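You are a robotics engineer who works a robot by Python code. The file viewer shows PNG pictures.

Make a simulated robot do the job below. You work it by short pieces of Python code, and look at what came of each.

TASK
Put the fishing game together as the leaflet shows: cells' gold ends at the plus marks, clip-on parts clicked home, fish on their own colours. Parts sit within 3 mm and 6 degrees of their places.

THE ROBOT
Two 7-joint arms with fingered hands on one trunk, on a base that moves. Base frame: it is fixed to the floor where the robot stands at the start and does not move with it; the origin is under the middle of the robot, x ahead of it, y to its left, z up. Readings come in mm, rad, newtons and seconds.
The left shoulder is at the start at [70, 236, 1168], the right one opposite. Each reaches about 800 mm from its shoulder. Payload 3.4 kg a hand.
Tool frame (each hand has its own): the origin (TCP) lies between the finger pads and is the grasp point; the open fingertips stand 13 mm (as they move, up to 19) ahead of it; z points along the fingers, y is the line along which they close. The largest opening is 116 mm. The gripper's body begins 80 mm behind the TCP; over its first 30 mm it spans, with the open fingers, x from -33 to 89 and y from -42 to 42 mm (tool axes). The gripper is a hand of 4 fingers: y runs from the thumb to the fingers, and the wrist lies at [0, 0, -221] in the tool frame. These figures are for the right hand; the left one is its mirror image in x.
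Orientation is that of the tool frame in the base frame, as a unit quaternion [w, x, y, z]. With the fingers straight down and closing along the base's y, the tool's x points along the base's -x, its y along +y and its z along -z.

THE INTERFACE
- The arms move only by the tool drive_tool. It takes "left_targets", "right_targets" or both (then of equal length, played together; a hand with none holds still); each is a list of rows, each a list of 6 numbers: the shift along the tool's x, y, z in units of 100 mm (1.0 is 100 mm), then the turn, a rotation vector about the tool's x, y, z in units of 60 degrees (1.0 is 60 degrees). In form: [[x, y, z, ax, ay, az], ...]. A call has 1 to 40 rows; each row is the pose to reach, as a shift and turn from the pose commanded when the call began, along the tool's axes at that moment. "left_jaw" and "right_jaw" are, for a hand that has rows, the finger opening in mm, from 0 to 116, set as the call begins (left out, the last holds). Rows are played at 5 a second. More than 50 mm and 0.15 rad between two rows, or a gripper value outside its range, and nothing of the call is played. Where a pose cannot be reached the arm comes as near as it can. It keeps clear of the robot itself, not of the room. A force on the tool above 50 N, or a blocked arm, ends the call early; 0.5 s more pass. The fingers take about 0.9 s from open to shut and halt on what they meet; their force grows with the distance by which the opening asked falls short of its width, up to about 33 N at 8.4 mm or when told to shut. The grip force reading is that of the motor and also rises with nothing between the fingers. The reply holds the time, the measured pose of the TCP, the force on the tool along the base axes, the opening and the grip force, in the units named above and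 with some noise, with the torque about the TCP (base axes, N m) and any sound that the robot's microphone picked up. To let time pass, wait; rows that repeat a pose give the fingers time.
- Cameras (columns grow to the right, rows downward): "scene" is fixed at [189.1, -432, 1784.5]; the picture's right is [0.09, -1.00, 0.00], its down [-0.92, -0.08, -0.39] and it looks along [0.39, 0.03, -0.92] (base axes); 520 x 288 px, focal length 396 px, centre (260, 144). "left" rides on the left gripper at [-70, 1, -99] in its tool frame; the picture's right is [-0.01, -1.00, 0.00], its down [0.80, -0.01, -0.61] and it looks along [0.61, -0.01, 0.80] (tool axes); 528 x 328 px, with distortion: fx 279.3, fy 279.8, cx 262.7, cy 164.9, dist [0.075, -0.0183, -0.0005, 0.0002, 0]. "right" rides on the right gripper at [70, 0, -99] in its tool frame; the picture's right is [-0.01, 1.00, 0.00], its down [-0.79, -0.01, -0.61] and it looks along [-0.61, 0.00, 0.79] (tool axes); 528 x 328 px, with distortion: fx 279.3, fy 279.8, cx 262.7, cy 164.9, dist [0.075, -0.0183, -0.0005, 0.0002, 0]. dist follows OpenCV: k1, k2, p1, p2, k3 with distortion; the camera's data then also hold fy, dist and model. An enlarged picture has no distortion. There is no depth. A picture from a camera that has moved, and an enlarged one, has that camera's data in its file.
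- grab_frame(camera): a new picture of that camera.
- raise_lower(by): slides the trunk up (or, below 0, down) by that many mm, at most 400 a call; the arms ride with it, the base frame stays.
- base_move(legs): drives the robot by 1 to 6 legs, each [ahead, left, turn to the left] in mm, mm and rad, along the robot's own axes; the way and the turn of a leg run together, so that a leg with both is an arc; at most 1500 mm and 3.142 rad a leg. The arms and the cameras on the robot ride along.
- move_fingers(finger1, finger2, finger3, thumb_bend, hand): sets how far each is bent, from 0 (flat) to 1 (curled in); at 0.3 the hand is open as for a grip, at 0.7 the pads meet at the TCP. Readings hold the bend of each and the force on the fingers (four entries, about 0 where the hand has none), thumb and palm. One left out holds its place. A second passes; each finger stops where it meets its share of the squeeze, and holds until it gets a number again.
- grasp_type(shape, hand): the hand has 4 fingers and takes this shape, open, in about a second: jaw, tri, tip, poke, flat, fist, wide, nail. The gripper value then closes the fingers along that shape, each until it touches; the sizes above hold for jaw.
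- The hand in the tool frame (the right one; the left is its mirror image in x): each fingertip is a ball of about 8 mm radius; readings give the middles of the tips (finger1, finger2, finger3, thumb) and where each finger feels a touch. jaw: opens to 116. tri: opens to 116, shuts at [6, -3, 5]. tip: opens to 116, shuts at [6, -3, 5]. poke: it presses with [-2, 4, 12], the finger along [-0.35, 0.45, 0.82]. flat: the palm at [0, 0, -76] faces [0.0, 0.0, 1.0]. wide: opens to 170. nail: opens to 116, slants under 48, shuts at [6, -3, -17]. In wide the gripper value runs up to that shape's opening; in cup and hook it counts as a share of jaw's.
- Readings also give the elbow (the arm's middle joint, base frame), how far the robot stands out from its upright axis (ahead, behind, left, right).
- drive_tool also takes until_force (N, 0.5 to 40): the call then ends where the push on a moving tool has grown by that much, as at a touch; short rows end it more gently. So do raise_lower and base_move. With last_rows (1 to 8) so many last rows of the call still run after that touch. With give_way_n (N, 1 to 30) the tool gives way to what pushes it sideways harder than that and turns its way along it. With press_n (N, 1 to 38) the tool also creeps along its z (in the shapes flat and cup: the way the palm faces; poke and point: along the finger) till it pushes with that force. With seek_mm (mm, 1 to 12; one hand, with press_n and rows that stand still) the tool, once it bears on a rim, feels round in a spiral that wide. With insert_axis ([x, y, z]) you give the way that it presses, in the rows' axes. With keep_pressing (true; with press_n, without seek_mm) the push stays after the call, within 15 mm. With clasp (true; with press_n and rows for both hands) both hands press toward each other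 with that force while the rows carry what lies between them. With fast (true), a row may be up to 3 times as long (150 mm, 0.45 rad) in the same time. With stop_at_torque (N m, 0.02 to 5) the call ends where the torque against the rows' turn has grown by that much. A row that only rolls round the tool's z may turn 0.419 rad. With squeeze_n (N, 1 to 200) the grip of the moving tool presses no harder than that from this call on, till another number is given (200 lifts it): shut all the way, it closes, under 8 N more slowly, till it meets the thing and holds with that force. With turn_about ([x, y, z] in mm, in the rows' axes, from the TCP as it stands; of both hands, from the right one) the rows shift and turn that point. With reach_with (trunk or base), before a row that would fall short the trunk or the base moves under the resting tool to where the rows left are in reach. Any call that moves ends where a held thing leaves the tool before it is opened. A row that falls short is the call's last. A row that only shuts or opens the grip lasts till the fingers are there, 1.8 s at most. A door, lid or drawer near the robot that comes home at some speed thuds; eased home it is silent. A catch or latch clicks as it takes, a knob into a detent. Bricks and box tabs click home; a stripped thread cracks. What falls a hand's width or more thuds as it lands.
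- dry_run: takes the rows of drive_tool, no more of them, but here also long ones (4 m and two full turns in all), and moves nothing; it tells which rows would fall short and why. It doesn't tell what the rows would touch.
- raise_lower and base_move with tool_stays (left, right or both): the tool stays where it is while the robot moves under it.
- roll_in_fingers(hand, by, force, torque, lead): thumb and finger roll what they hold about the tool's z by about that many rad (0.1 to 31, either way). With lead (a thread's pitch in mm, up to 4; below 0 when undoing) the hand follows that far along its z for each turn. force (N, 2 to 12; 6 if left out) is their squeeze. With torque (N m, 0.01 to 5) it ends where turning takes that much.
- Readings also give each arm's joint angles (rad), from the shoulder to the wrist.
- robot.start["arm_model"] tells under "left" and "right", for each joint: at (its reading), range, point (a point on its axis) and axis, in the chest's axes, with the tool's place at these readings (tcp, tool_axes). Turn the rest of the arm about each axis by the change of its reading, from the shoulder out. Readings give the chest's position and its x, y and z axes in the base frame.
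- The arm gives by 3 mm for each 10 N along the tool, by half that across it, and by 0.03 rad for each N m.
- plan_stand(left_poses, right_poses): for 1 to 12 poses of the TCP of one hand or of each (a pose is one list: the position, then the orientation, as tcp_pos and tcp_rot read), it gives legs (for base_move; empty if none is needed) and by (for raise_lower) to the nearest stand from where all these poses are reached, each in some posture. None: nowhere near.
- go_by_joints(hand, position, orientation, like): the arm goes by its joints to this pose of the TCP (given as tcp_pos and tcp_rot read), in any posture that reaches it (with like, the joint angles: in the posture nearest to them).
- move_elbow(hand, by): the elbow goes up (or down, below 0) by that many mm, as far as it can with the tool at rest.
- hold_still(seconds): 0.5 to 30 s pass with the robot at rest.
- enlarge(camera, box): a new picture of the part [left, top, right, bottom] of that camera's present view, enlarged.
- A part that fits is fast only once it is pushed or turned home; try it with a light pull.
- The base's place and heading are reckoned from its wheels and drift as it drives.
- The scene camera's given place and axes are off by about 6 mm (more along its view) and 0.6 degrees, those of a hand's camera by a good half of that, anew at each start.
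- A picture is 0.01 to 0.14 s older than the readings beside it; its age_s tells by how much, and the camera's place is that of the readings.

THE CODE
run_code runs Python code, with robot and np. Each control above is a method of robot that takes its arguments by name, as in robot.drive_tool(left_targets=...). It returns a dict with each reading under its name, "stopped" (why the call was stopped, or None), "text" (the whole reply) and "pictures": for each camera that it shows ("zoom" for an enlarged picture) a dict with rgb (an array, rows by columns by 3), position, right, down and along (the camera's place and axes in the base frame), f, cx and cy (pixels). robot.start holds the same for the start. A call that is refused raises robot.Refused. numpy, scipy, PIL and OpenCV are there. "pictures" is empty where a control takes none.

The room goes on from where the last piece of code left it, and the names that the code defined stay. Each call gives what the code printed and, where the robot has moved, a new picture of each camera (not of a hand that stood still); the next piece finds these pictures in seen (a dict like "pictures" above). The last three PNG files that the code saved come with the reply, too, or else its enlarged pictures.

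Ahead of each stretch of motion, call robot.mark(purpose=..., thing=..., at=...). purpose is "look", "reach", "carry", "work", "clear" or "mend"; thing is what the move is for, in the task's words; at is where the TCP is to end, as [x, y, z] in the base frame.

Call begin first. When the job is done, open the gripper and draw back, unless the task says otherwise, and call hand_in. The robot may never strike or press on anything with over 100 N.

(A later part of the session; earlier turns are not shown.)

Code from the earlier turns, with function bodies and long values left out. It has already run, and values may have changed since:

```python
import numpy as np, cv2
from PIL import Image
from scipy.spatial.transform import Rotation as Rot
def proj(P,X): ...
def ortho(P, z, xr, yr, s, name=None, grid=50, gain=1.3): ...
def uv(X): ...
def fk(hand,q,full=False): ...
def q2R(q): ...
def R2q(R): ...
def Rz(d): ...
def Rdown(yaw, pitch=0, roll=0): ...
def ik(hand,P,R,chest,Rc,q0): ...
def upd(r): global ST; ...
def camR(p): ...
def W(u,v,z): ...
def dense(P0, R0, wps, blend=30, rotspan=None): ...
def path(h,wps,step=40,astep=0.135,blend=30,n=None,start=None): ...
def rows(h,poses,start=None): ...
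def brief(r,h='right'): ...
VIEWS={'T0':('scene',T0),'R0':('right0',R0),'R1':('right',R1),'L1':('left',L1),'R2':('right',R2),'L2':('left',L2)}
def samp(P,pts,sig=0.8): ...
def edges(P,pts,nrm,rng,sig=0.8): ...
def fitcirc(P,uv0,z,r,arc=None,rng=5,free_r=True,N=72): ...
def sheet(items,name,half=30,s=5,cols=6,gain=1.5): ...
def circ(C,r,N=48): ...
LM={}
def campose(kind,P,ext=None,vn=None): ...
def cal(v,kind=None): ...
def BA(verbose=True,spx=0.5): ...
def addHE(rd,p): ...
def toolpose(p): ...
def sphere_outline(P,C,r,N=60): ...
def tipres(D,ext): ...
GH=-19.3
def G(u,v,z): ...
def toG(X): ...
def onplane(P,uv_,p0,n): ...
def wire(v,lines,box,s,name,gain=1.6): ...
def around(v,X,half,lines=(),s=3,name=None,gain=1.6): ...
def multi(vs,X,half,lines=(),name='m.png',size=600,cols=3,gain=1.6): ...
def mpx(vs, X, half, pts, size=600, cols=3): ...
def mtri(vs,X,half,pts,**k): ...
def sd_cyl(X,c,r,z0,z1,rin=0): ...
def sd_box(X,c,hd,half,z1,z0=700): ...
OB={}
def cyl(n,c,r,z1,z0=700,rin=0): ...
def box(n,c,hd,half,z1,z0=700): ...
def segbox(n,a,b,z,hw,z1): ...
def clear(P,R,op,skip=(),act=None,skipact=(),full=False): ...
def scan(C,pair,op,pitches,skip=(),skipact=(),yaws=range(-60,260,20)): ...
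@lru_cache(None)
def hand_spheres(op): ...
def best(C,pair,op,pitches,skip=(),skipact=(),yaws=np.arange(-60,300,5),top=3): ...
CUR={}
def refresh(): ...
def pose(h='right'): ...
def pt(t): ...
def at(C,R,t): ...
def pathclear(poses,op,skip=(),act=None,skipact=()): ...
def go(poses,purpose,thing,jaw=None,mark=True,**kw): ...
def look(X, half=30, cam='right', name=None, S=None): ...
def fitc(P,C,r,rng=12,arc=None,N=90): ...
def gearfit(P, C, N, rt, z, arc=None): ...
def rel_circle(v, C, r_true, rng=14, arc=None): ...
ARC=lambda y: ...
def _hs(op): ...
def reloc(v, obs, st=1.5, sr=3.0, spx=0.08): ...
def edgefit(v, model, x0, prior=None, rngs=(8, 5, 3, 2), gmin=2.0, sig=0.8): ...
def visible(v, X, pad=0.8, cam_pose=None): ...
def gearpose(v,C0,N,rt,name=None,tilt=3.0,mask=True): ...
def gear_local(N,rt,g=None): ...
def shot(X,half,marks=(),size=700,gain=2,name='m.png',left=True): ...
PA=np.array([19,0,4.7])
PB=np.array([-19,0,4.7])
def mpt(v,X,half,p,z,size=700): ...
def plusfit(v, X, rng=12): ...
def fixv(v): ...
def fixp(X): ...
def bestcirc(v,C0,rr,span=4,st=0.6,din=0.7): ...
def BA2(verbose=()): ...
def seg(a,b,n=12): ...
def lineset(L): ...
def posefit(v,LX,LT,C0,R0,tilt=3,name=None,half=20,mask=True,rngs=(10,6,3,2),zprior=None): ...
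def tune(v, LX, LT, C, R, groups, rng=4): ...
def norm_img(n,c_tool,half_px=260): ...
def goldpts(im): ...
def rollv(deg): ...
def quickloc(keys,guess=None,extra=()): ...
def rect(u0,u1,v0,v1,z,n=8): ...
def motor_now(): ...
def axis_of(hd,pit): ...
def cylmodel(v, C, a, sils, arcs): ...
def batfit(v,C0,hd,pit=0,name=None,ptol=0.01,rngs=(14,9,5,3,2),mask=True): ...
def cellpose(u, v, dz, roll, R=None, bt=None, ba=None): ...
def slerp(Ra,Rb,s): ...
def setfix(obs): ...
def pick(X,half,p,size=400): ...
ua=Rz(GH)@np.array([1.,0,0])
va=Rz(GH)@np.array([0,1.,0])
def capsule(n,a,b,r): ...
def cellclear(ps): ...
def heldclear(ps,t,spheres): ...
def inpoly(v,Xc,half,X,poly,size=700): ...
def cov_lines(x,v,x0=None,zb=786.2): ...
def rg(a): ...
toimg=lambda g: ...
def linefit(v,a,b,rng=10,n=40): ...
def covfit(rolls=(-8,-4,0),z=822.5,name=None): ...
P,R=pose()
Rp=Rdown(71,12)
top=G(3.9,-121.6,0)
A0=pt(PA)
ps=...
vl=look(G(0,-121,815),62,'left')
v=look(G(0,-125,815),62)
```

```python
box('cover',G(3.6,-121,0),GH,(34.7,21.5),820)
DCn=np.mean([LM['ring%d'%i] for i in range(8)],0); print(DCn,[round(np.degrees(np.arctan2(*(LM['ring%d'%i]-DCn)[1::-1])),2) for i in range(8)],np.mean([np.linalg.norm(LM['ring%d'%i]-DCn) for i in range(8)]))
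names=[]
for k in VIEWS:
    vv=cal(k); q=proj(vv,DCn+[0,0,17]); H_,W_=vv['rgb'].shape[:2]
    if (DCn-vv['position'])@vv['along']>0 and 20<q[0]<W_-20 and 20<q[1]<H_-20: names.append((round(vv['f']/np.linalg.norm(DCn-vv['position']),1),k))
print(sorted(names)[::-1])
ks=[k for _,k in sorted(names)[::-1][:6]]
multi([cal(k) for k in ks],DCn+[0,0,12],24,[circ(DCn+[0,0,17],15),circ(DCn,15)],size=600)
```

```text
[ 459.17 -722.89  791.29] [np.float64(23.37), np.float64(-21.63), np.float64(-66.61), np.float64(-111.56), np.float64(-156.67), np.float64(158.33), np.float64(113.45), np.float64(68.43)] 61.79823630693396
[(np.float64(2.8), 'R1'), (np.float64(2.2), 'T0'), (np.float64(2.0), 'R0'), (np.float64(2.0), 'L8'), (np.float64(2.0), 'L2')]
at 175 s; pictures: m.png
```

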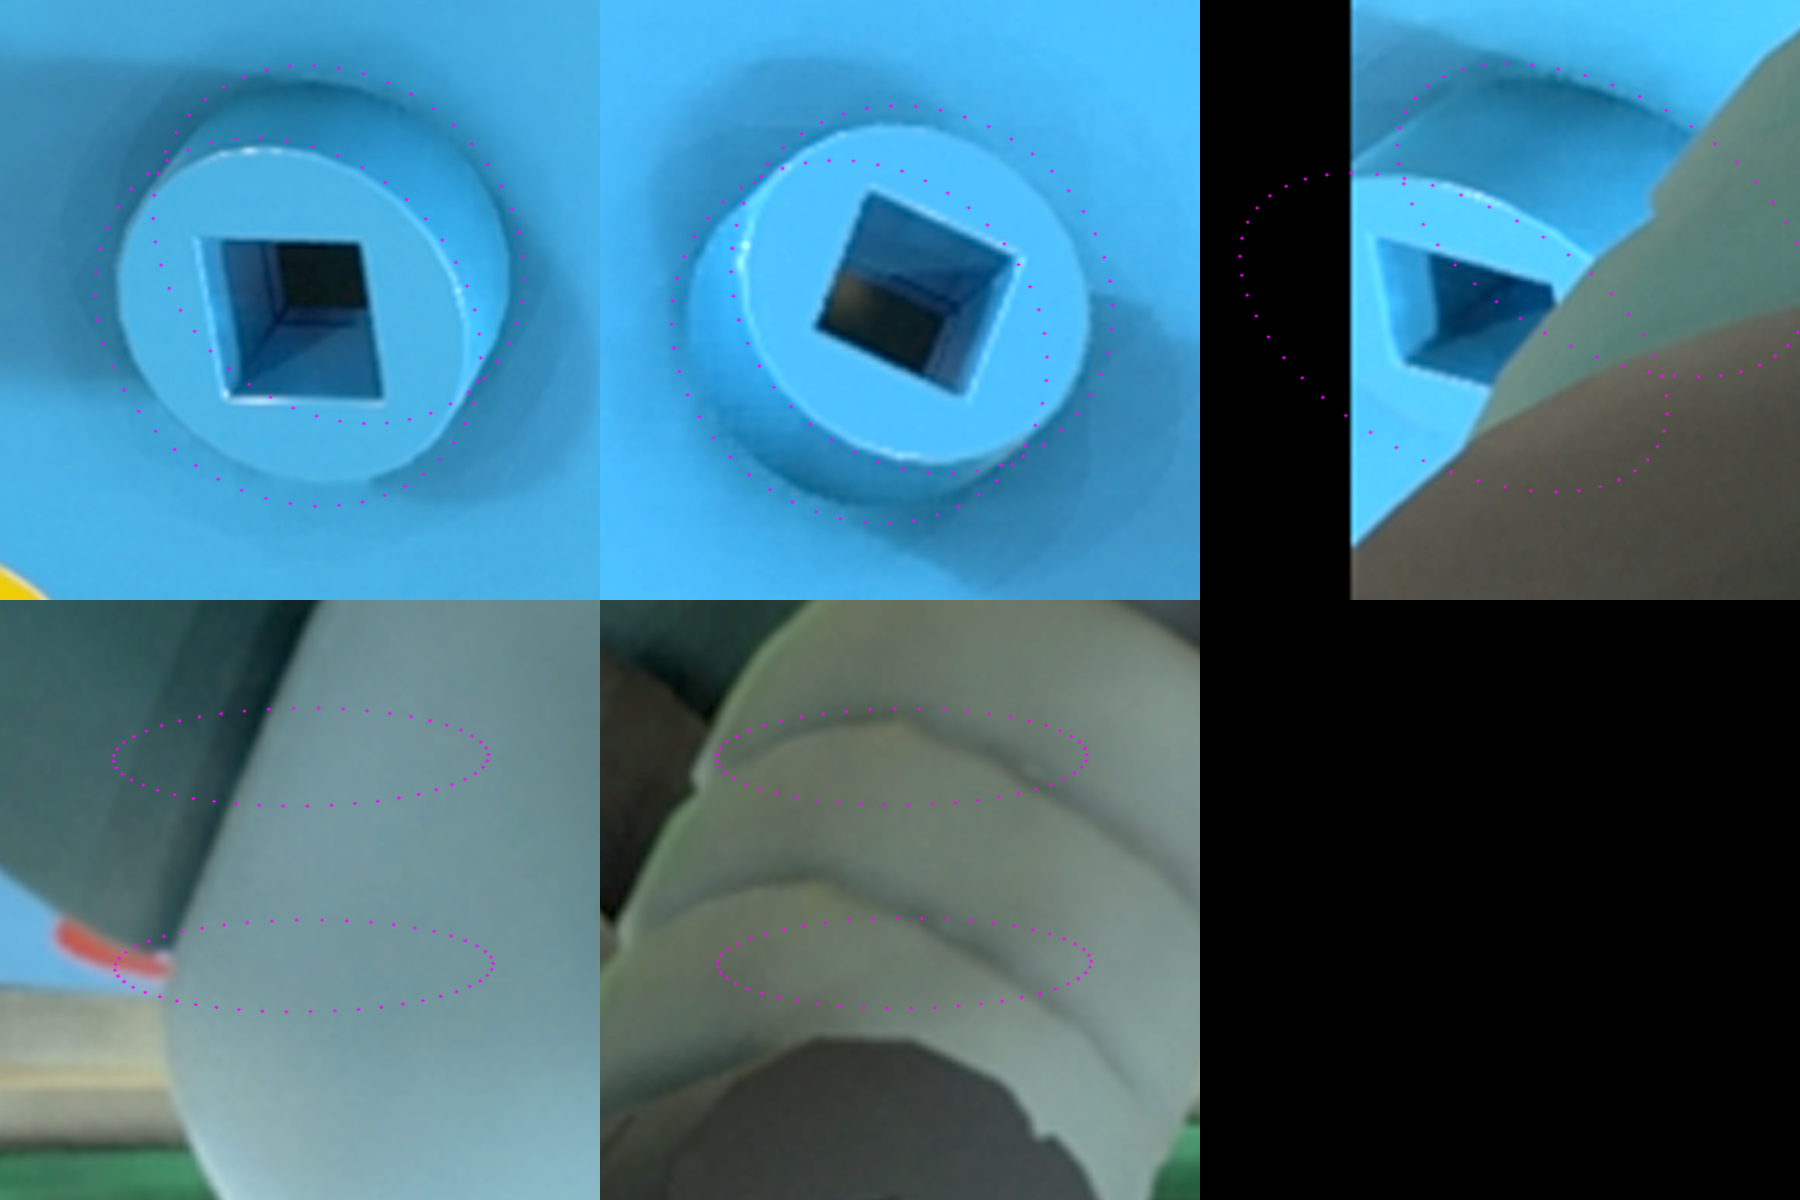

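```python
X0=DCn+[0,0,12]
for k,pts in (('R1',[(203,238),(360,243),(383,400),(229,398)]),('T0',[(272,189),(420,258),(366,397),(215,326)])):
    vv=cal(k)
    for z in (803.3,804.8):
        Q=np.array([mpt(vv,X0,24,p_,z,600) for p_ in pts]); E=np.roll(Q,-1,0)-Q
        print(k,z,Q.mean(0)-DCn,np.linalg.norm(E,axis=1),(np.degrees(np.arctan2(E[:,1],E[:,0]))+45+21.6)%90-45)
v=look(G(0,0,834),18,name='R69'); vl=look(G(0,0,834),18,'left',name='L12'); vs=look(G(0,0,836),18,'scene',name='T4')
sq=lambda h,z,a=0:np.vstack([seg(G(*(Rz(a)@[h*p[0],h*p[1],0])[:2],z),G(*(Rz(a)@[h*q[0],h*q[1],0])[:2],z),10) for p,q in (((1,1),(1,-1)),((1,-1),(-1,-1)),((-1,-1),(-1,1)),((-1,1),(1,1)))])
multi([v,vl,vs],G(0,0,834),17,[sq(5.5,839),sq(5.5,822),circ(G(0,0,822),11),circ(G(0,0,846.2),3.05)],size=640)
```

```text
R1 803.3 [ 1.06 -1.47 12.01] [12.4  12.99 12.47 13.23] [-0.52 -0.31  0.58 -0.61]
R1 804.8 [ 0.68 -0.82 13.51] [12.35 12.94 12.42 13.18] [-0.52 -0.31  0.58 -0.61]
T0 803.3 [ 1.01 -1.27 12.01] [12.48 12.74 12.69 12.72] [-0.29  0.05 -0.37 -0.92]
T0 804.8 [ 0.58 -0.82 13.51] [12.46 12.72 12.67 12.7 ] [-0.29  0.05 -0.37 -0.92]
at 175 s; pictures: m.png
```

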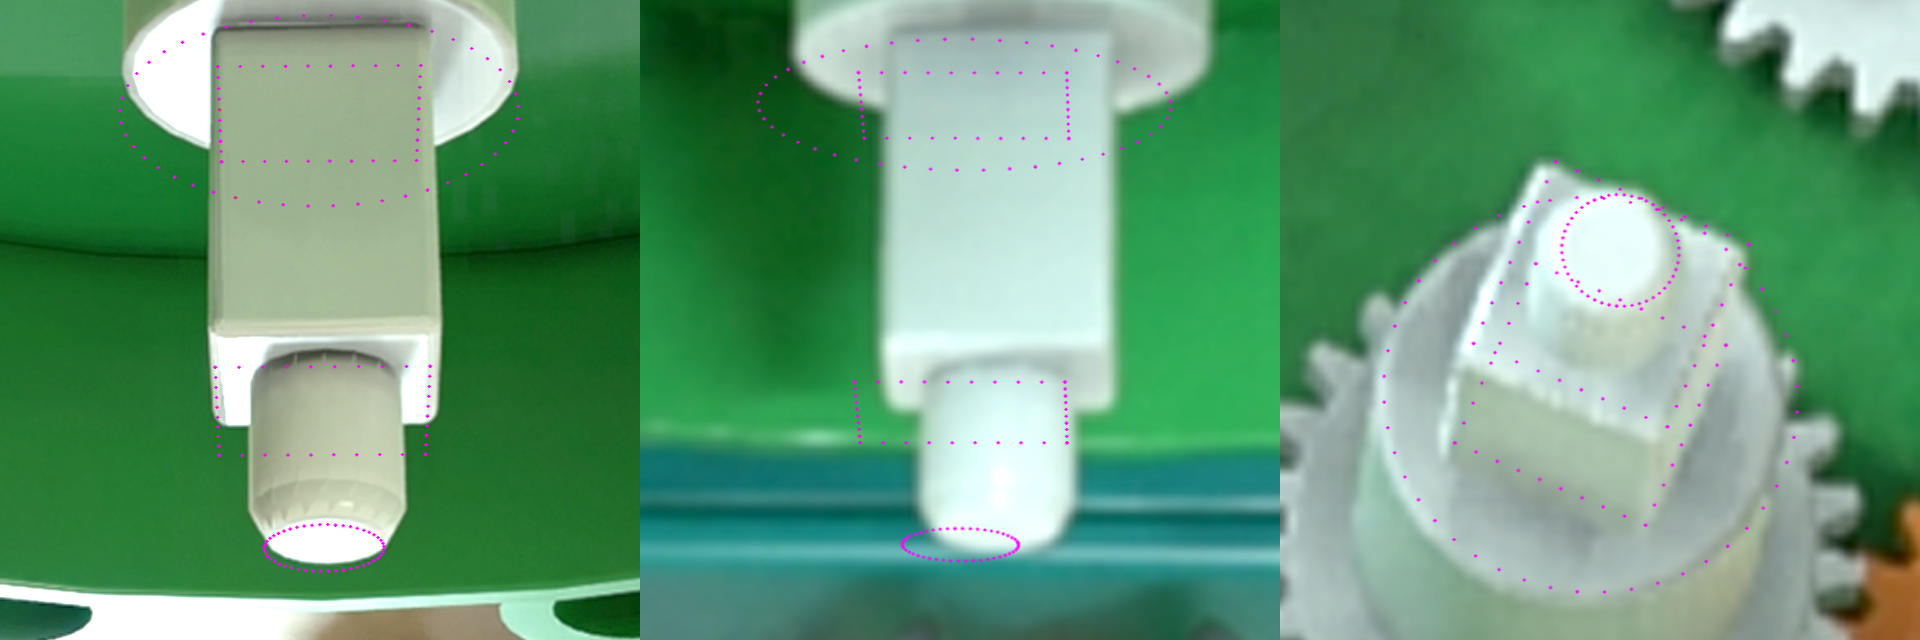

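```python
ims=[];PV={}
for k in ['pin1','pin2','pin3','spin']:
    vv=look(LM[k],9,'scene'); PV[k]=vv; ims.append(around(vv,LM[k],9,[circ(LM[k],1.1 if k!='spin' else 3.05,12)],400,None,1.5))
Image.fromarray(np.hstack(ims)).save('m2.png')
cyl('dischub',DCn,13.7,806.5)
Rd=Rdown(158.35,-6); DG=np.array([DCn[0],DCn[1],802.3])
print(clear(*at(DG,Rd,PB),42,skip=('dischub',),full=True))
P,R=pose(); A0=pt(PB)
w1=at(A0+[0,-8,30],slerp(R,Rd,0.1),PB); w2=at((A0+DG)/2+[0,0,55],slerp(R,Rd,0.6),PB); w3=at(DG+[0,6,48],slerp(R,Rd,0.97),PB); w4=at(DG+[0,0,24],Rd,PB)
ps=path('right',[w1,w2,w3,w4],step=36)
print(len(ps),pathclear(ps[1:],42),clear(*ps[0],20))
t=robot.dry_run(right_targets=rows('right',ps+[at(DG,Rd,PB)]))['text']; print(t)
if 'every row' in t:
    r=go(ps,'reach','disc',jaw=42)
    v=look(DCn,100,name='R70',S=3); around(v,DCn+[0,0,0],95,[circ(LM['ring%d'%i],18.3) for i in range(8)]+[circ(DCn+[0,0,15.2],13.7)],1000,'m.png',1.3)
```

```text
[(1.9, 'disc', 'Bt'), (7.2, 'floor', 'Bt'), (49.8, 'rim2', 'Bf'), (55.7, 'deck', 'Bf')]
14 (13.7, 'cover', 'At') (12.4, 'cover', 'At')
every row is in reach
right fingertips at the last pose, as now bent (base frame): [[493.0, -745.0, 805.0], [459.0, -729.0, 800.0], [464.0, -715.0, 801.0], [499.0, -731.0, 805.0]]
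t 178.2 stop None P [ 477.82 -730.53  833.19] yaw/pitch/roll [158.29  -5.93  -0.7 ] F [-0.5, 0.1, 0.4] w 42.1 gf 0.0
  q [1.044, 1.604, -1.412, 1.84, -1.676, 1.107, -1.281] el [175.9, -667.1, 1163.1] tips [[19.4, 28.7, 5.5], [-18.5, 29.4, 5.2], [-18.4, -28.7, 4.5], [18.8, -28.1, 3.6]] ff [0.0, 0.0, 0.1, 0.0, 0.0, 0.0]
  >> right joints allow a turn about the tool's z of: [4.189, -1.571]
  err [ 1.54 -0.85  0.23] [ 0.68 -0.19  0.01]
at 178 s; pictures: scene, right, m2.png, m.png
```

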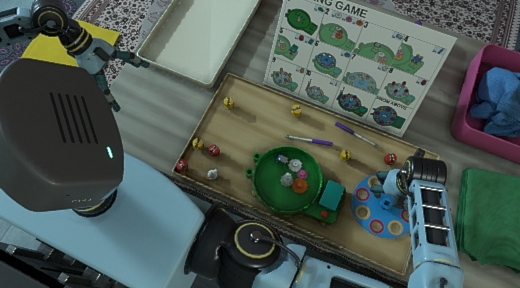

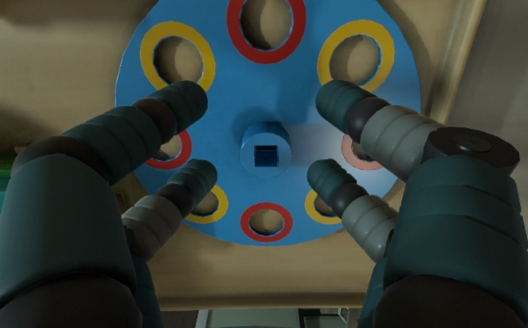

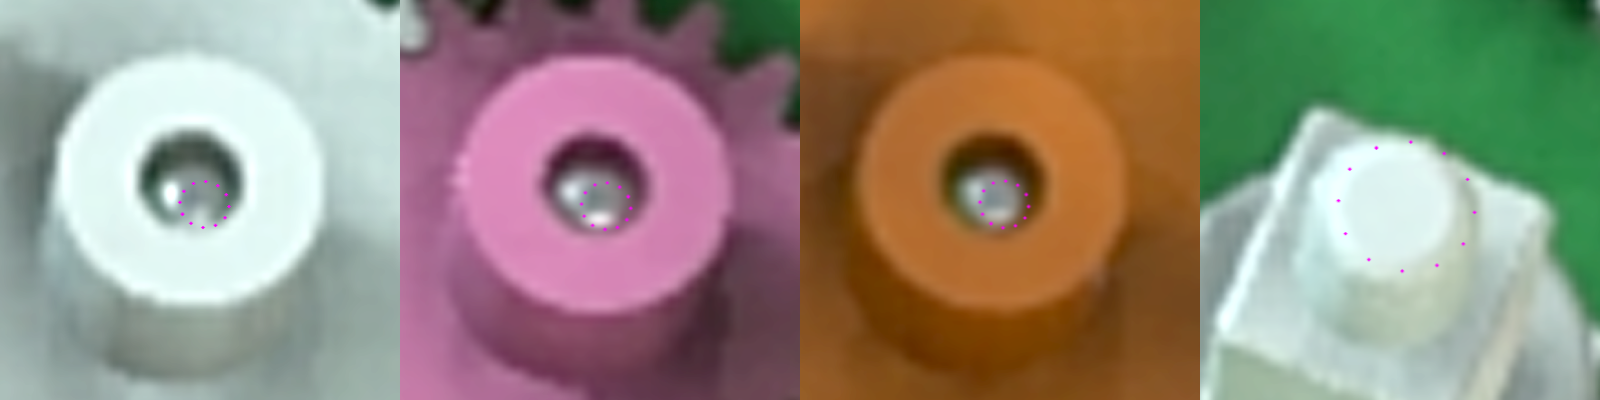

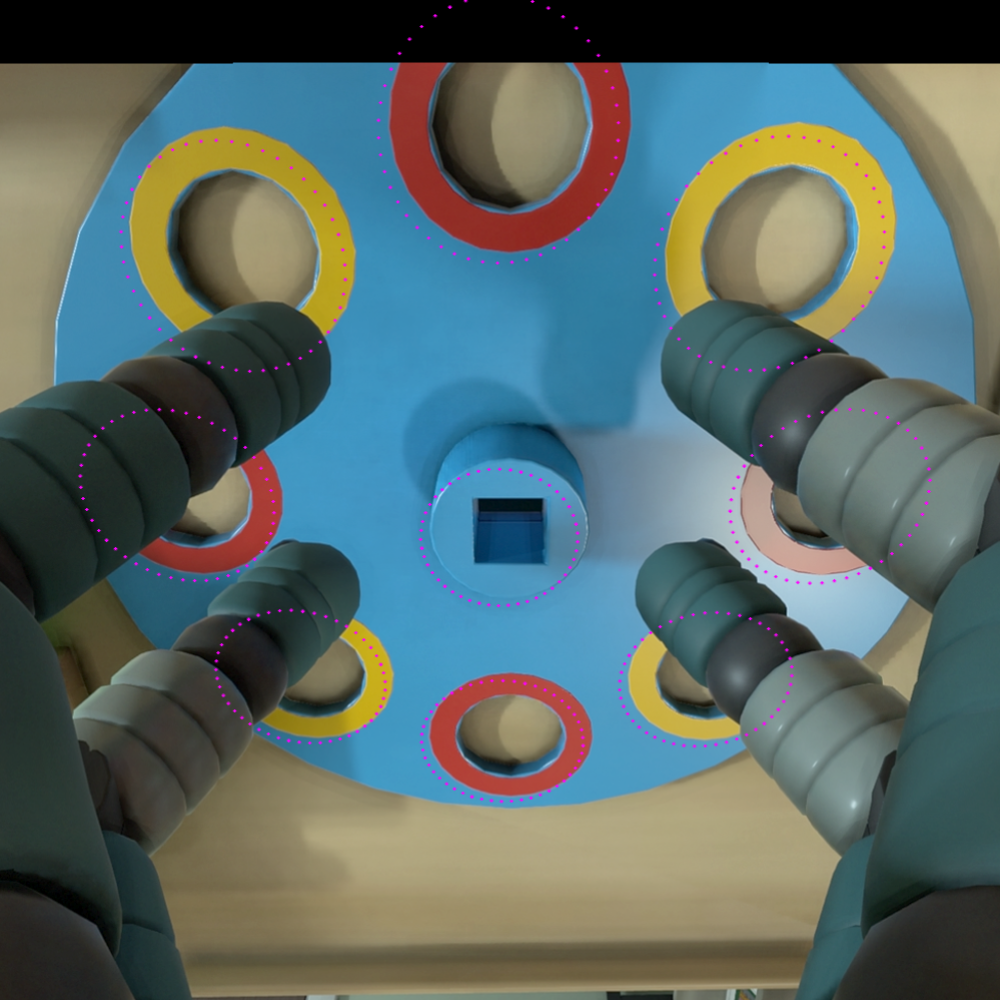

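```python
def ringmodel(rr_=18.2,RR=61.8,n=40):
    X=[];T=[]; t=np.linspace(0,2*np.pi,n,endpoint=False)
    for i in range(8):
        c=Rz(45*i)@np.array([RR,0,0]); X.append(c+rr_*np.c_[np.cos(t),np.sin(t),0*t]); T.append(np.c_[-np.sin(t),np.cos(t),0*t])
    return np.vstack(X),np.vstack(T)
def inview(v,X,m=14):
    v0=cal(CUR['p'],'right'); q=proj(v0,X); p=proj(v,X); H_,W_=v['rgb'].shape[:2]
    ok=(q[:,1]>5)&(p[:,0]>m)&(p[:,1]>m)&(p[:,0]<W_-m)&(p[:,1]<H_-m)
    pi=np.clip(p.astype(int),0,[W_-1,H_-1]); return ok&(v['rgb'][pi[:,1],pi[:,0]].sum(1)>0)
def discfit(v,C0,Q0,tilt=3,name=None,rngs=(14,9,5,3,2),zprior=None):
    LX,LT=ringmodel(RO); X=LX@Q0.T+C0; m=inview(v,X)&visible(v,X,4)
    # the hub hides part of the far rings
    D=X-v['position']; Ld=np.linalg.norm(D,axis=1); D/=Ld[:,None]
    for zz in (5,15):
        E=C0+Q0[:,2]*zz-v['position']; m&=np.sqrt(E@E-(D@E)**2)>15
    return posefit(v,LX[m],LT[m],C0,Q0,tilt=tilt,name=name,half=90,mask=False,rngs=rngs,zprior=zprior)
RO=18.2
Dc,Dq,xx,e=discfit(v,DCn+[1.5,-2,0],Rz(-21.65),name='m.png'); print(Dc,xx[3:],e)
for RO in (17.9,18.05,18.2,18.35):
    c_,q_,xx,e=discfit(v,Dc,Dq,rngs=(4,2)); print(RO,c_,Rot.from_matrix(q_).as_euler('ZYX',degrees=True),e)
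vh=look(Dc+[0,0,12],22,name='R71')
sqL=lambda h,z:np.vstack([seg([h*p[0],h*p[1],z],[h*q[0],h*q[1],z],10) for p,q in (((1,1),(1,-1)),((1,-1),(-1,-1)),((-1,-1),(-1,1)),((-1,1),(1,1)))])
around(vh,Dc+[0,0,12],20,[circ(Dc+[0,0,15],13.6),sqL(6.35,15)@Dq.T+Dc,sqL(6.35,-5)@Dq.T+Dc,circ(Dc,13.6)],800,'m2.png',1.5);
```

```text
[ 460.15 -725.24  790.98] [0.3  0.07 0.08] 0.25707948599919495
17.9 [ 460.39 -725.43  791.57] [-21.61   0.15   0.51] 0.9573304887751436
18.05 [ 460.26 -725.32  791.3 ] [-21.6    0.14   0.38] 0.678637510063307
18.2 [ 460.15 -725.24  790.98] [-21.57   0.19   0.23] 0.25717860982161
18.35 [ 460.07 -725.19  790.74] [-21.57   0.25   0.21] 0.24506314466515355
at 178 s; pictures: m.png, m2.png
```

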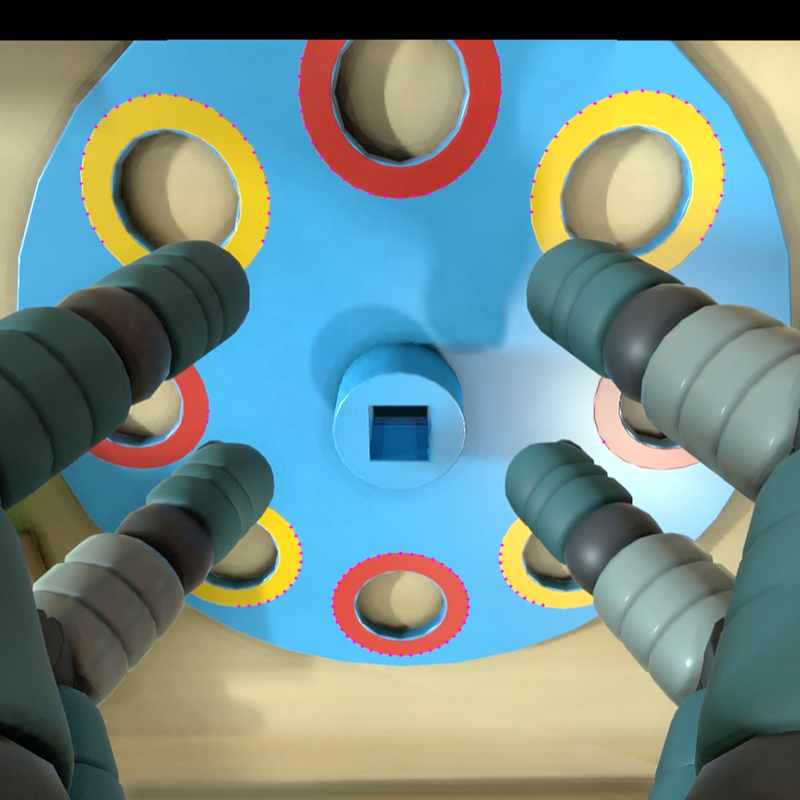

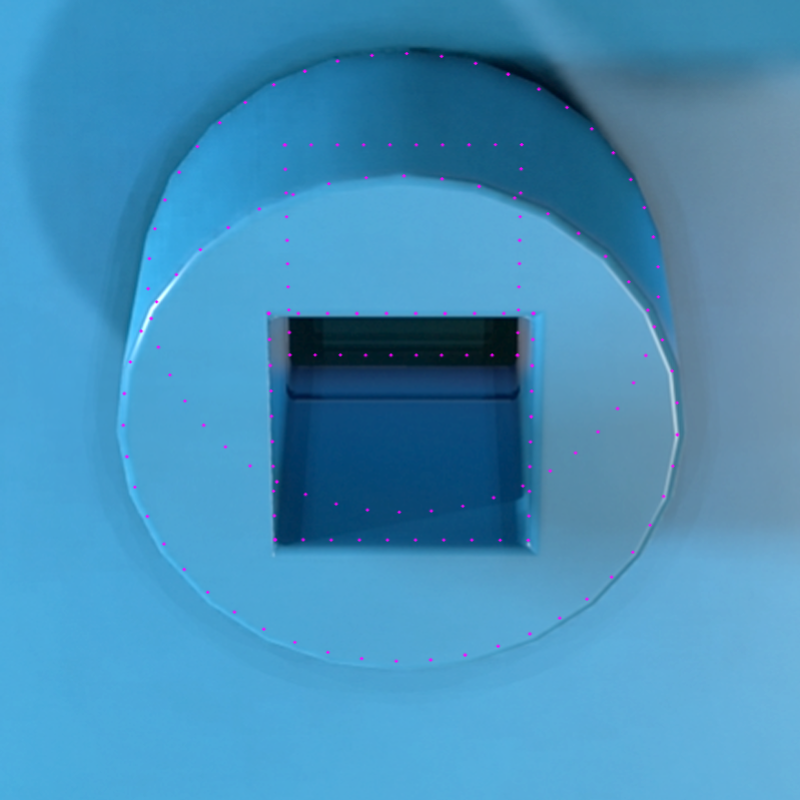

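```python
RO=18.28
Dc,Dq,xx,e=discfit(v,Dc,Dq,rngs=(4,2)); hdd=Rot.from_matrix(Dq).as_euler('ZYX',degrees=True)[0]
Rd=Rdown(hdd+180,-6); tg=Dc+[0,0,11.2]
ps=path('right',[at(tg+[0,0,10],Rd,PB),at(tg,Rd,PB)],step=9,blend=5)
r=go(ps,'reach','disc',until_force=5)
v=look(Dc,100,name='R72',S=3)
Dc,Dq,xx,e=discfit(v,Dc,Dq,name='m.png'); print(Dc,xx[3:],e); print(Rz(hdd+180).T@(pt(PB)-Dc))
```

```text
t 179.7 stop None P [ 477.39 -732.25  806.39] yaw/pitch/roll [158.68  -6.3    0.11] F [-0.4, 0.8, 0.1] w 42.1 gf 0.1
  q [1.004, 1.571, -1.442, 1.806, -1.717, 1.04, -1.272] el [183.4, -668.9, 1157.3] tips [[19.4, 28.7, 5.5], [-18.5, 29.4, 5.2], [-18.4, -28.7, 4.5], [18.8, -28.1, 3.6]] ff [0.0, 0.0, 0.0, 0.0, 0.0, 0.0]
  >> right joints allow a turn about the tool's z of: [4.189, -1.745]
  err [ 0.18 -0.26 -2.31] [-0.21 -0.24  0.23]
[ 460.7  -725.02  789.36] [-0.03 -0.06 -0.04] 0.2203069550912857
[ 0.19  0.68 10.28]
at 180 s; pictures: scene, right, m.png
```

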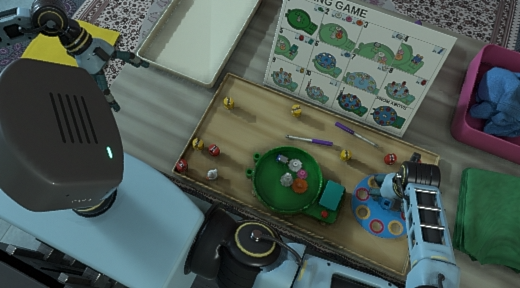

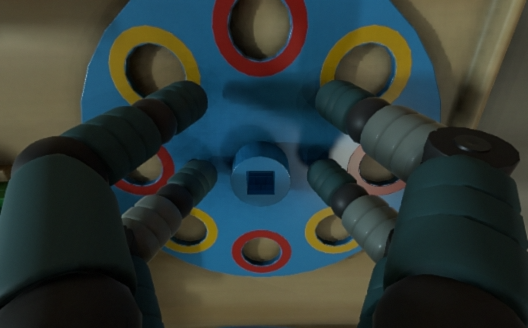

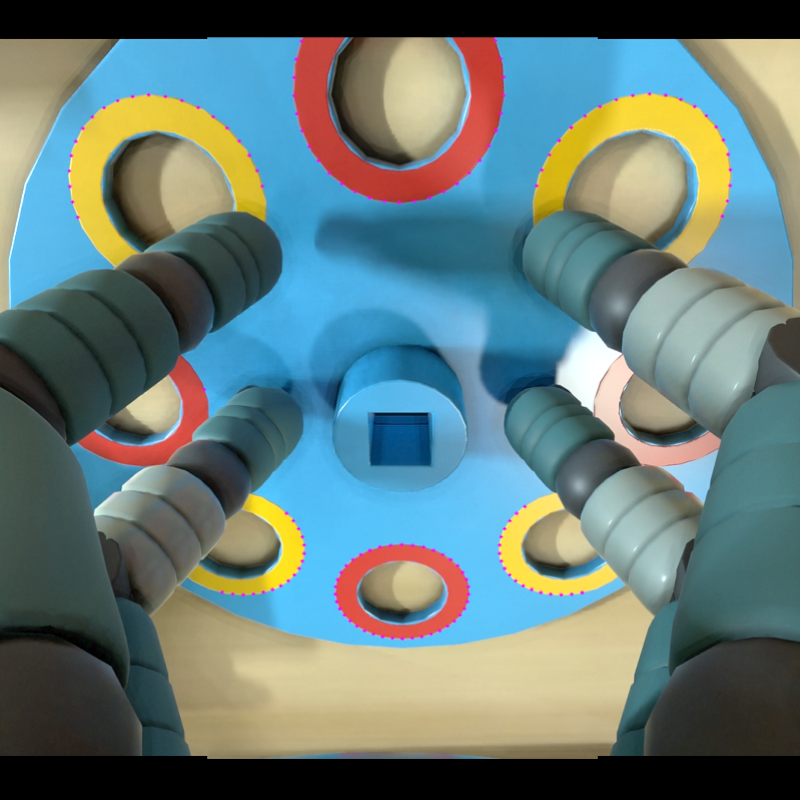

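```python
P,R=pose()
d=Rz(hdd+180)@np.array([-0.2,-0.4,0.4])
r=go([(P+d,R)]*5,'reach','disc',jaw=14,squeeze_n=12)
v=look(Dc,100,S=3); Dc,Dq,xx,e=discfit(v,Dc,Dq); print(Dc,xx[3:],e); print(Rz(hdd+180).T@(pt(PB)-Dc))
P,R=pose(); dc_t=R.T@(Dc-P); dc_R=R.T@Dq
ff=r['right_finger forces']
if min(ff[1],ff[2])>4:
    r=go([(P+[0,0,3],R),(P+[0,0,8],R),(P+[0,0,14],R)],'carry','disc')
    P,R=pose(); v=look(P+R@dc_t,100,name='R73',S=3)
    Dc,Dq,xx,e=discfit(v,P+R@dc_t,R@dc_R,tilt=10,name='m.png'); print(Dc,xx[3:],e,Rot.from_matrix(Dq).as_euler('ZYX',degrees=True)); print(Rz(hdd+180).T@(pt(PB)-Dc))
```

```text
t 185.7 stop None P [ 478.21 -732.39  806.67] yaw/pitch/roll [158.69  -6.32   0.12] F [-0.3, -0.5, -0.1] w 20.6 gf 11.4
  q [1.004, 1.571, -1.44, 1.806, -1.719, 1.04, -1.271] el [183.4, -668.9, 1157.3] tips [[18.2, 3.8, -0.7], [-19.6, 17.8, 4.1], [-18.5, -18.6, 4.4], [18.8, -10.2, -0.5]] ff [0.0, 9.8, 9.8, 0.1, 0.1, 0.0]
  >> right_touch: [-, [-19.2, 13.0, 4.3], [-19.1, -14.9, 3.8], -]
  >> right joints allow a turn about the tool's z of: [4.189, -1.745]
  err [ 0.49 -0.44 -0.12] [-0.02 -0.01  0.01]
[ 461.08 -724.58  790.42] [-0.23 -0.22  0.13] 0.2390519896098201
[-0.43  1.06  9.49]
t 188.0 stop None P [ 476.53 -731.18  820.54] yaw/pitch/roll [158.62  -6.35   0.08] F [-0.8, 0.1, -0.8] w 20.6 gf 12.0
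  q [1.016, 1.592, -1.421, 1.833, -1.707, 1.072, -1.271] el [180.0, -665.8, 1161.0] tips [[18.2, 3.8, -0.7], [-19.6, 17.8, 4.1], [-18.5, -18.6, 4.4], [18.8, -10.2, -0.5]] ff [0.0, 9.7, 9.9, 0.0, 0.0, 0.0]
  >> right_touch: [-, [-18.7, 12.0, 3.8], [-19.0, -15.5, 4.3], -]
  >> right joints allow a turn about the tool's z of: [4.189, -1.745]
  err [-1.69  1.21 -0.14] [ 0.02 -0.05 -0.07]
[ 459.49 -723.39  804.41] [0.02 0.02 0.01] 0.23383546138581432 [-21.53  -0.15   0.16]
[-0.35  1.06  9.36]
at 189 s; pictures: scene, right, m.png
```

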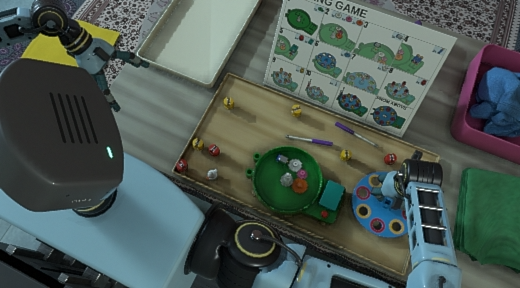

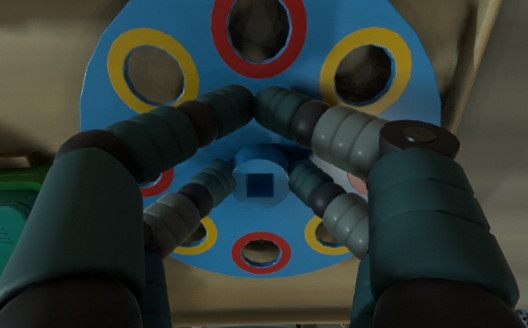

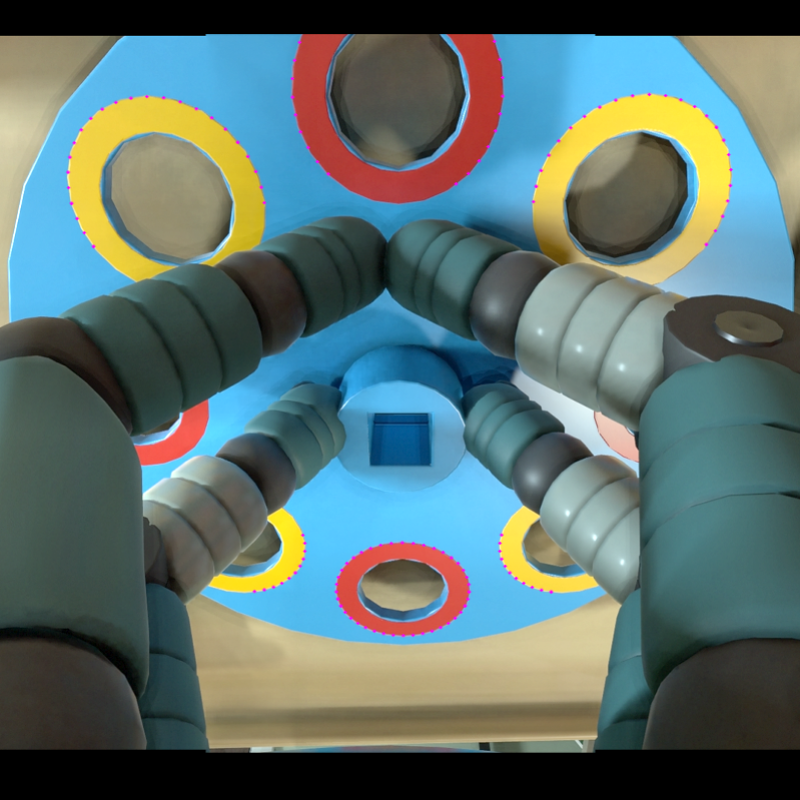

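```python
OB.pop('disc',None); OB.pop('dischub',None)
P,R=pose(); dc_t=R.T@(Dc-P); dc_R=R.T@Dq
Rh=Rz(GH)@dc_R.T
tg=G(0,0,857)+1.5*ua
w1=at(Dc+[2,8,42],slerp(R,Rh,0.2),dc_t); w2=at(G(22,-125,866),slerp(R,Rh,0.6),dc_t); w3=at(G(3,-12,864),Rh,dc_t)
ps=path('right',[w1,w2,w3,at(tg,Rh,dc_t)],step=28)
sp=[list(Rz(a)@np.array([rr_,0,-2]))+[3] for a in range(0,360,10) for rr_ in (0,15,30,45,60,72,82)]
print(len(ps),pathclear(ps,(0,22)),heldclear(ps,dc_t,sp))
t=robot.dry_run(right_targets=rows('right',ps))['text']; print(t)
if 'every row' in t:
    r=go(ps,'carry','disc')
    P,R=pose(); v=look(P+R@dc_t,100,name='R74',S=3)
    Dc,Dq,xx,e=discfit(v,P+R@dc_t,R@dc_R,tilt=10); print(toG(Dc),xx[3:],e,Rot.from_matrix(Dq).as_euler('ZYX',degrees=True))
    vp=look(LM['pin1'],20); vl=look(G(0,0,835),100,'left')
    a=around(vp,LM['pin1'],16,[circ(LM['pin1'],1.1,12)],600,None,2.5); b=around(vl,G(0,0,835),95,[],1200,None,1.8)[300:900]
    Image.fromarray(np.hstack([a,b])).save('m.png')
```

```text
12 (16.0, 'spin3', 'Bt') [(18.6, 'deck'), (22.1, 'cover'), (26.6, 'cover'), (30.9, 'cover'), (32.9, 'yf4'), (35.5, 'yf4'), (25.2, 'spin3'), (13.7, 'spin3'), (13.4, 'spin3'), (12.3, 'spin3'), (9.4, 'spin3'), (5.5, 'spin3')]
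every row is in reach
right fingertips at the last pose, as now bent (base frame): [[537.0, -484.0, 877.0], [497.0, -485.0, 868.0], [509.0, -451.0, 868.0], [542.0, -471.0, 876.0]]
t 194.0 stop None P [ 520.27 -475.37  872.3 ] yaw/pitch/roll [160.66  -6.3    0.48] F [-0.2, 0.4, -0.1] w 20.6 gf 11.5
  q [1.101, 1.203, -1.391, 2.396, -1.981, 1.482, -0.386] el [276.5, -672.0, 1121.4] tips [[18.2, 3.8, -0.7], [-19.6, 17.8, 4.1], [-18.5, -18.6, 4.4], [18.8, -10.2, -0.5]] ff [0.0, 9.5, 9.5, 0.1, 0.0, 0.0]
  >> right_touch: [-, [-18.7, 13.4, 3.8], [-18.6, -15.0, 3.7], -]
  >> right joints allow a turn about the tool's z of: [3.491, -2.618]
  err [ 1.12  0.07 -0.79] [-0.26 -0.01 -0.24]
[  2.3    0.38 855.99] [ 0.07 -0.39 -0.04] 0.16666746789682566 [-19.58  -0.44  -0.05]
at 196 s; pictures: scene, right, m.png
```

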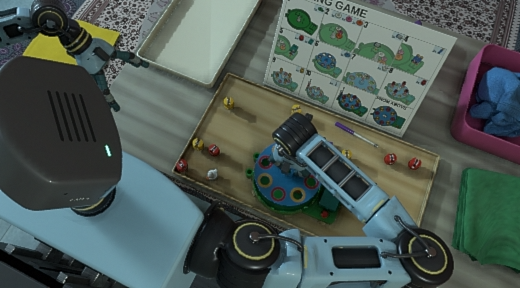

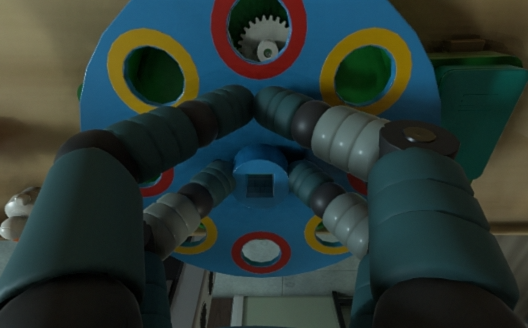

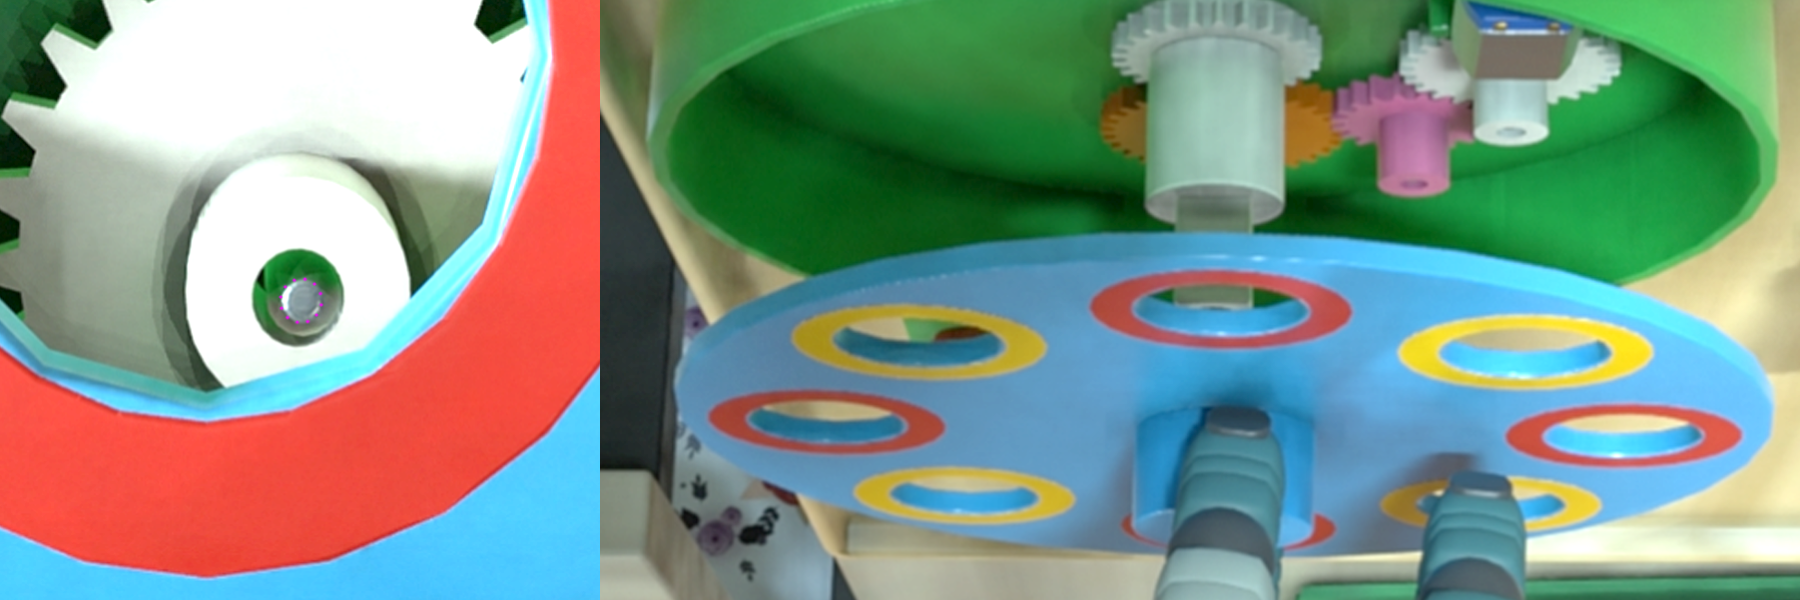

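```python
def discmeas(name=None):
    P,R=pose(); v=look(P+R@dc_t,100,name=name,S=3)
    Dc,Dq,xx,e=discfit(v,P+R@dc_t,R@dc_R,tilt=10)
    vp=look(LM['pin1'],14); Cp=bestcirc(vp,LM['pin1'],1.1,span=2.4,st=0.3,din=0.4); Cp,rp,ep=fitc(vp,Cp,1.1,rng=5)
    off=Cp-LM['pin1']; Bc=Dc-Dq[:,2]*4.5
    print('disc bottom',toG(Bc-off),'ypr',Rot.from_matrix(Rz(-GH)@Dq).as_euler('ZYX',degrees=True),'e',round(e,2),'off',Rz(-GH)@off,'rp',round(rp,2))
    vl=look(G(0,0,828),100,'left',S=5)
    a=around(vp,LM['pin1'],12,[circ(Cp,1.1,12)],600,None,1.8); b=around(vl,G(0,0,828),95,[],1200,None,1.8)[300:900]
    Image.fromarray(np.hstack([a,b])).save('m.png')
    # left view: spindle shaft and the rings
    s1=linefit2(vl,G(11,0,800),G(11,0,808)); s2=linefit2(vl,G(-11,0,800),G(-11,0,808)); us=(s1+s2)/2
    LX,LT=ringmodel(RO); m=(LX[:,1]>10)|((LX[:,0]<-40)&(LX[:,1]>-20))
    c_,q_,xx,e=posefit(vl,LX[m],LT[m],Dc-off+us*ua,Dq,tilt=0.3,mask=False,rngs=(9,5,3,2))
    print('left: shaft',round(s1,2),round(s2,2),'disc u - shaft',round(toG(c_-q_[:,2]*4.5)[0]-us,2),'e',round(e,2),'ypr',Rot.from_matrix(Rz(-GH)@q_).as_euler('ZYX',degrees=True))
    return Dc,Dq,off
def linefit2(v,a,b,rng=12,n=12):
    X=seg(a,b,n); p=proj(v,X); t=p[-1]-p[0]; t/=np.linalg.norm(t); nn=np.tile([t[1],-t[0]],(n,1))
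    s,g=edges(v,p,nn,rng,0.8); k=np.sum((proj(v,X+0.01*ua)-p)*nn,1)/0.01
    return toG(a)[0]+np.median(s/k)
P,R=pose()
d=-2.15*ua-0.35*va+np.array([0,0,-12.0]); R2=Rot.from_rotvec(np.radians(0.4)*va).as_matrix()@Rz(0.25)@R; t_=R.T@(Dc-P)
ps=[at(Dc+d*np.array([1,1,s]),R2,t_) for s in (0.2,0.5,0.8,1)]
r=go(ps,'carry','disc',until_force=4)
Dc,Dq,off=discmeas('R75')
```

```text
t 197.3 stop None P [ 518.73 -474.74  861.7 ] yaw/pitch/roll [161.09  -5.72   0.29] F [-0.5, -0.2, -0.3] w 20.6 gf 12.1
  q [1.077, 1.203, -1.408, 2.384, -2.005, 1.456, -0.4] el [273.4, -668.4, 1116.5] tips [[18.2, 3.8, -0.7], [-19.6, 17.8, 4.1], [-18.5, -18.6, 4.4], [18.8, -10.2, -0.5]] ff [0.0, 9.5, 9.4, 0.1, 0.0, 0.0]
  >> right_touch: [-, [-18.7, 13.2, 4.2], [-19.3, -15.1, 4.4], -]
  >> right joints allow a turn about the tool's z of: [3.491, -2.618]
  err [0.46 0.21 1.53] [0.24 0.11 0.2 ]
disc bottom [ -1.38  -1.26 841.  ] ypr [0.16 0.08 0.04] e 0.23 off [1.83 1.77 0.  ] rp 0.93
left: shaft 13.43 -8.99 disc u - shaft -1.07 e 0.23 ypr [ 0.09 -0.28 -0.16]
at 200 s; pictures: scene, right, m.png
```

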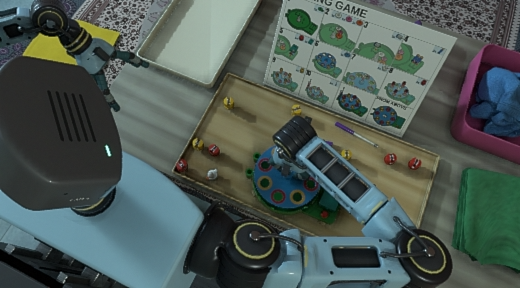

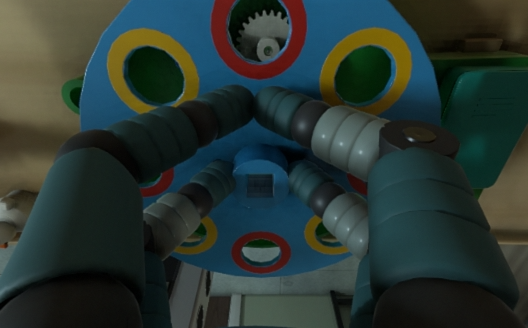

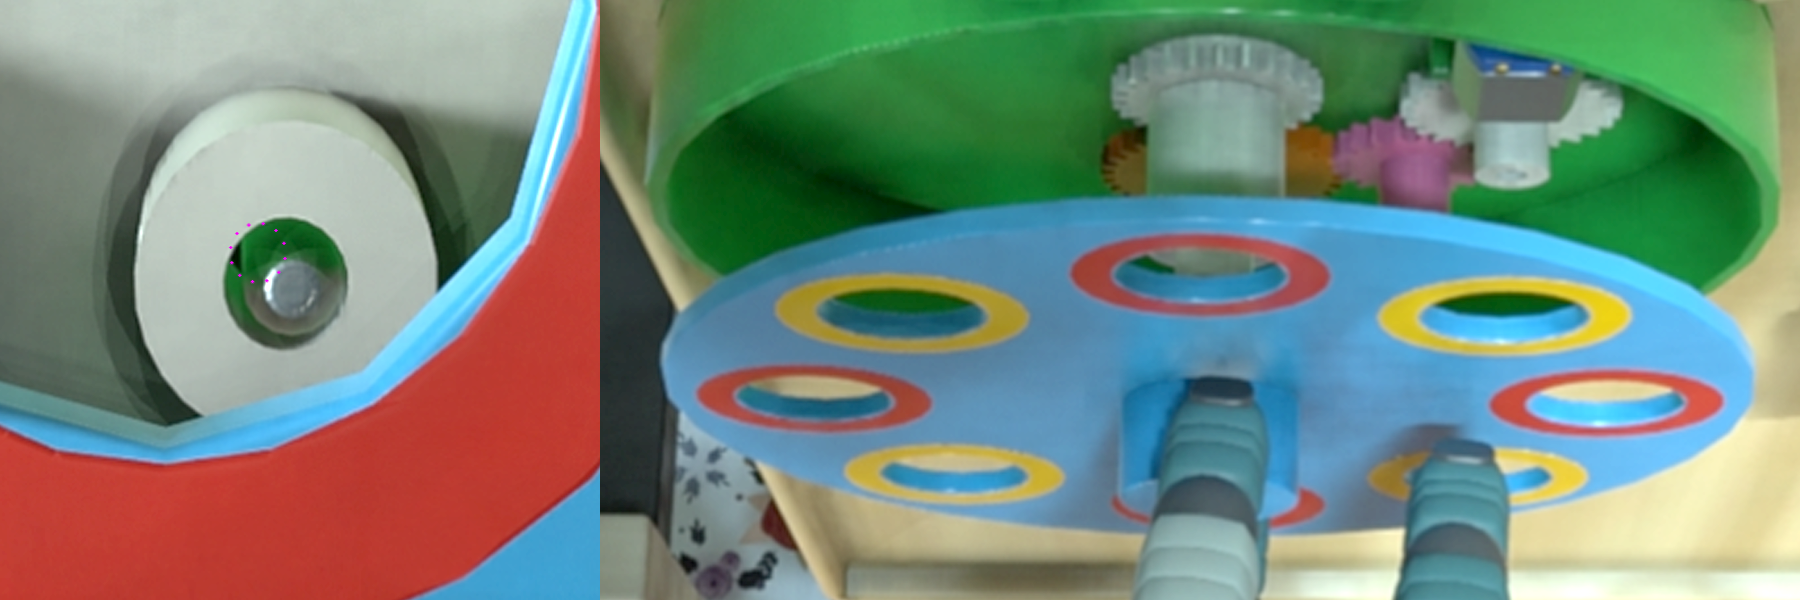

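```python
P,R=pose()
d=0.75*ua-0.15*va
ps=[(P+d+[0,0,-z],R) for z in (0.3,1.5,3,4.5,6,7.5)]
r=go(ps,'carry','disc',until_force=3)
Dc,Dq,off=discmeas('R76')
```

```text
t 201.2 stop None P [ 518.82 -473.87  853.  ] yaw/pitch/roll [161.07  -5.72   0.14] F [-1.1, 0.7, -0.6] w 20.6 gf 11.8
  q [1.061, 1.197, -1.421, 2.368, -2.028, 1.438, -0.403] el [273.3, -666.2, 1113.3] tips [[18.2, 3.8, -0.7], [-19.6, 17.8, 4.1], [-18.5, -18.6, 4.4], [18.8, -10.2, -0.5]] ff [0.1, 9.3, 9.4, 0.0, 0.0, 0.0]
  >> right_touch: [-, [-18.3, 13.1, 3.6], [-18.7, -14.5, 3.9], -]
  >> right joints allow a turn about the tool's z of: [3.491, -2.618]
  err [-0.57  1.26 -1.2 ] [ 0.14 -0.05 -0.01]
disc bottom [  0.6    4.29 832.28] ypr [0.2  0.81 0.19] e 0.21 off [-0.5  -2.95  0.  ] rp 0.83
left: shaft 7.25 -10.15 disc u - shaft 3.47 e 0.22 ypr [ 0.28  0.42 -0.13]
at 203 s; pictures: scene, right, m.png
```

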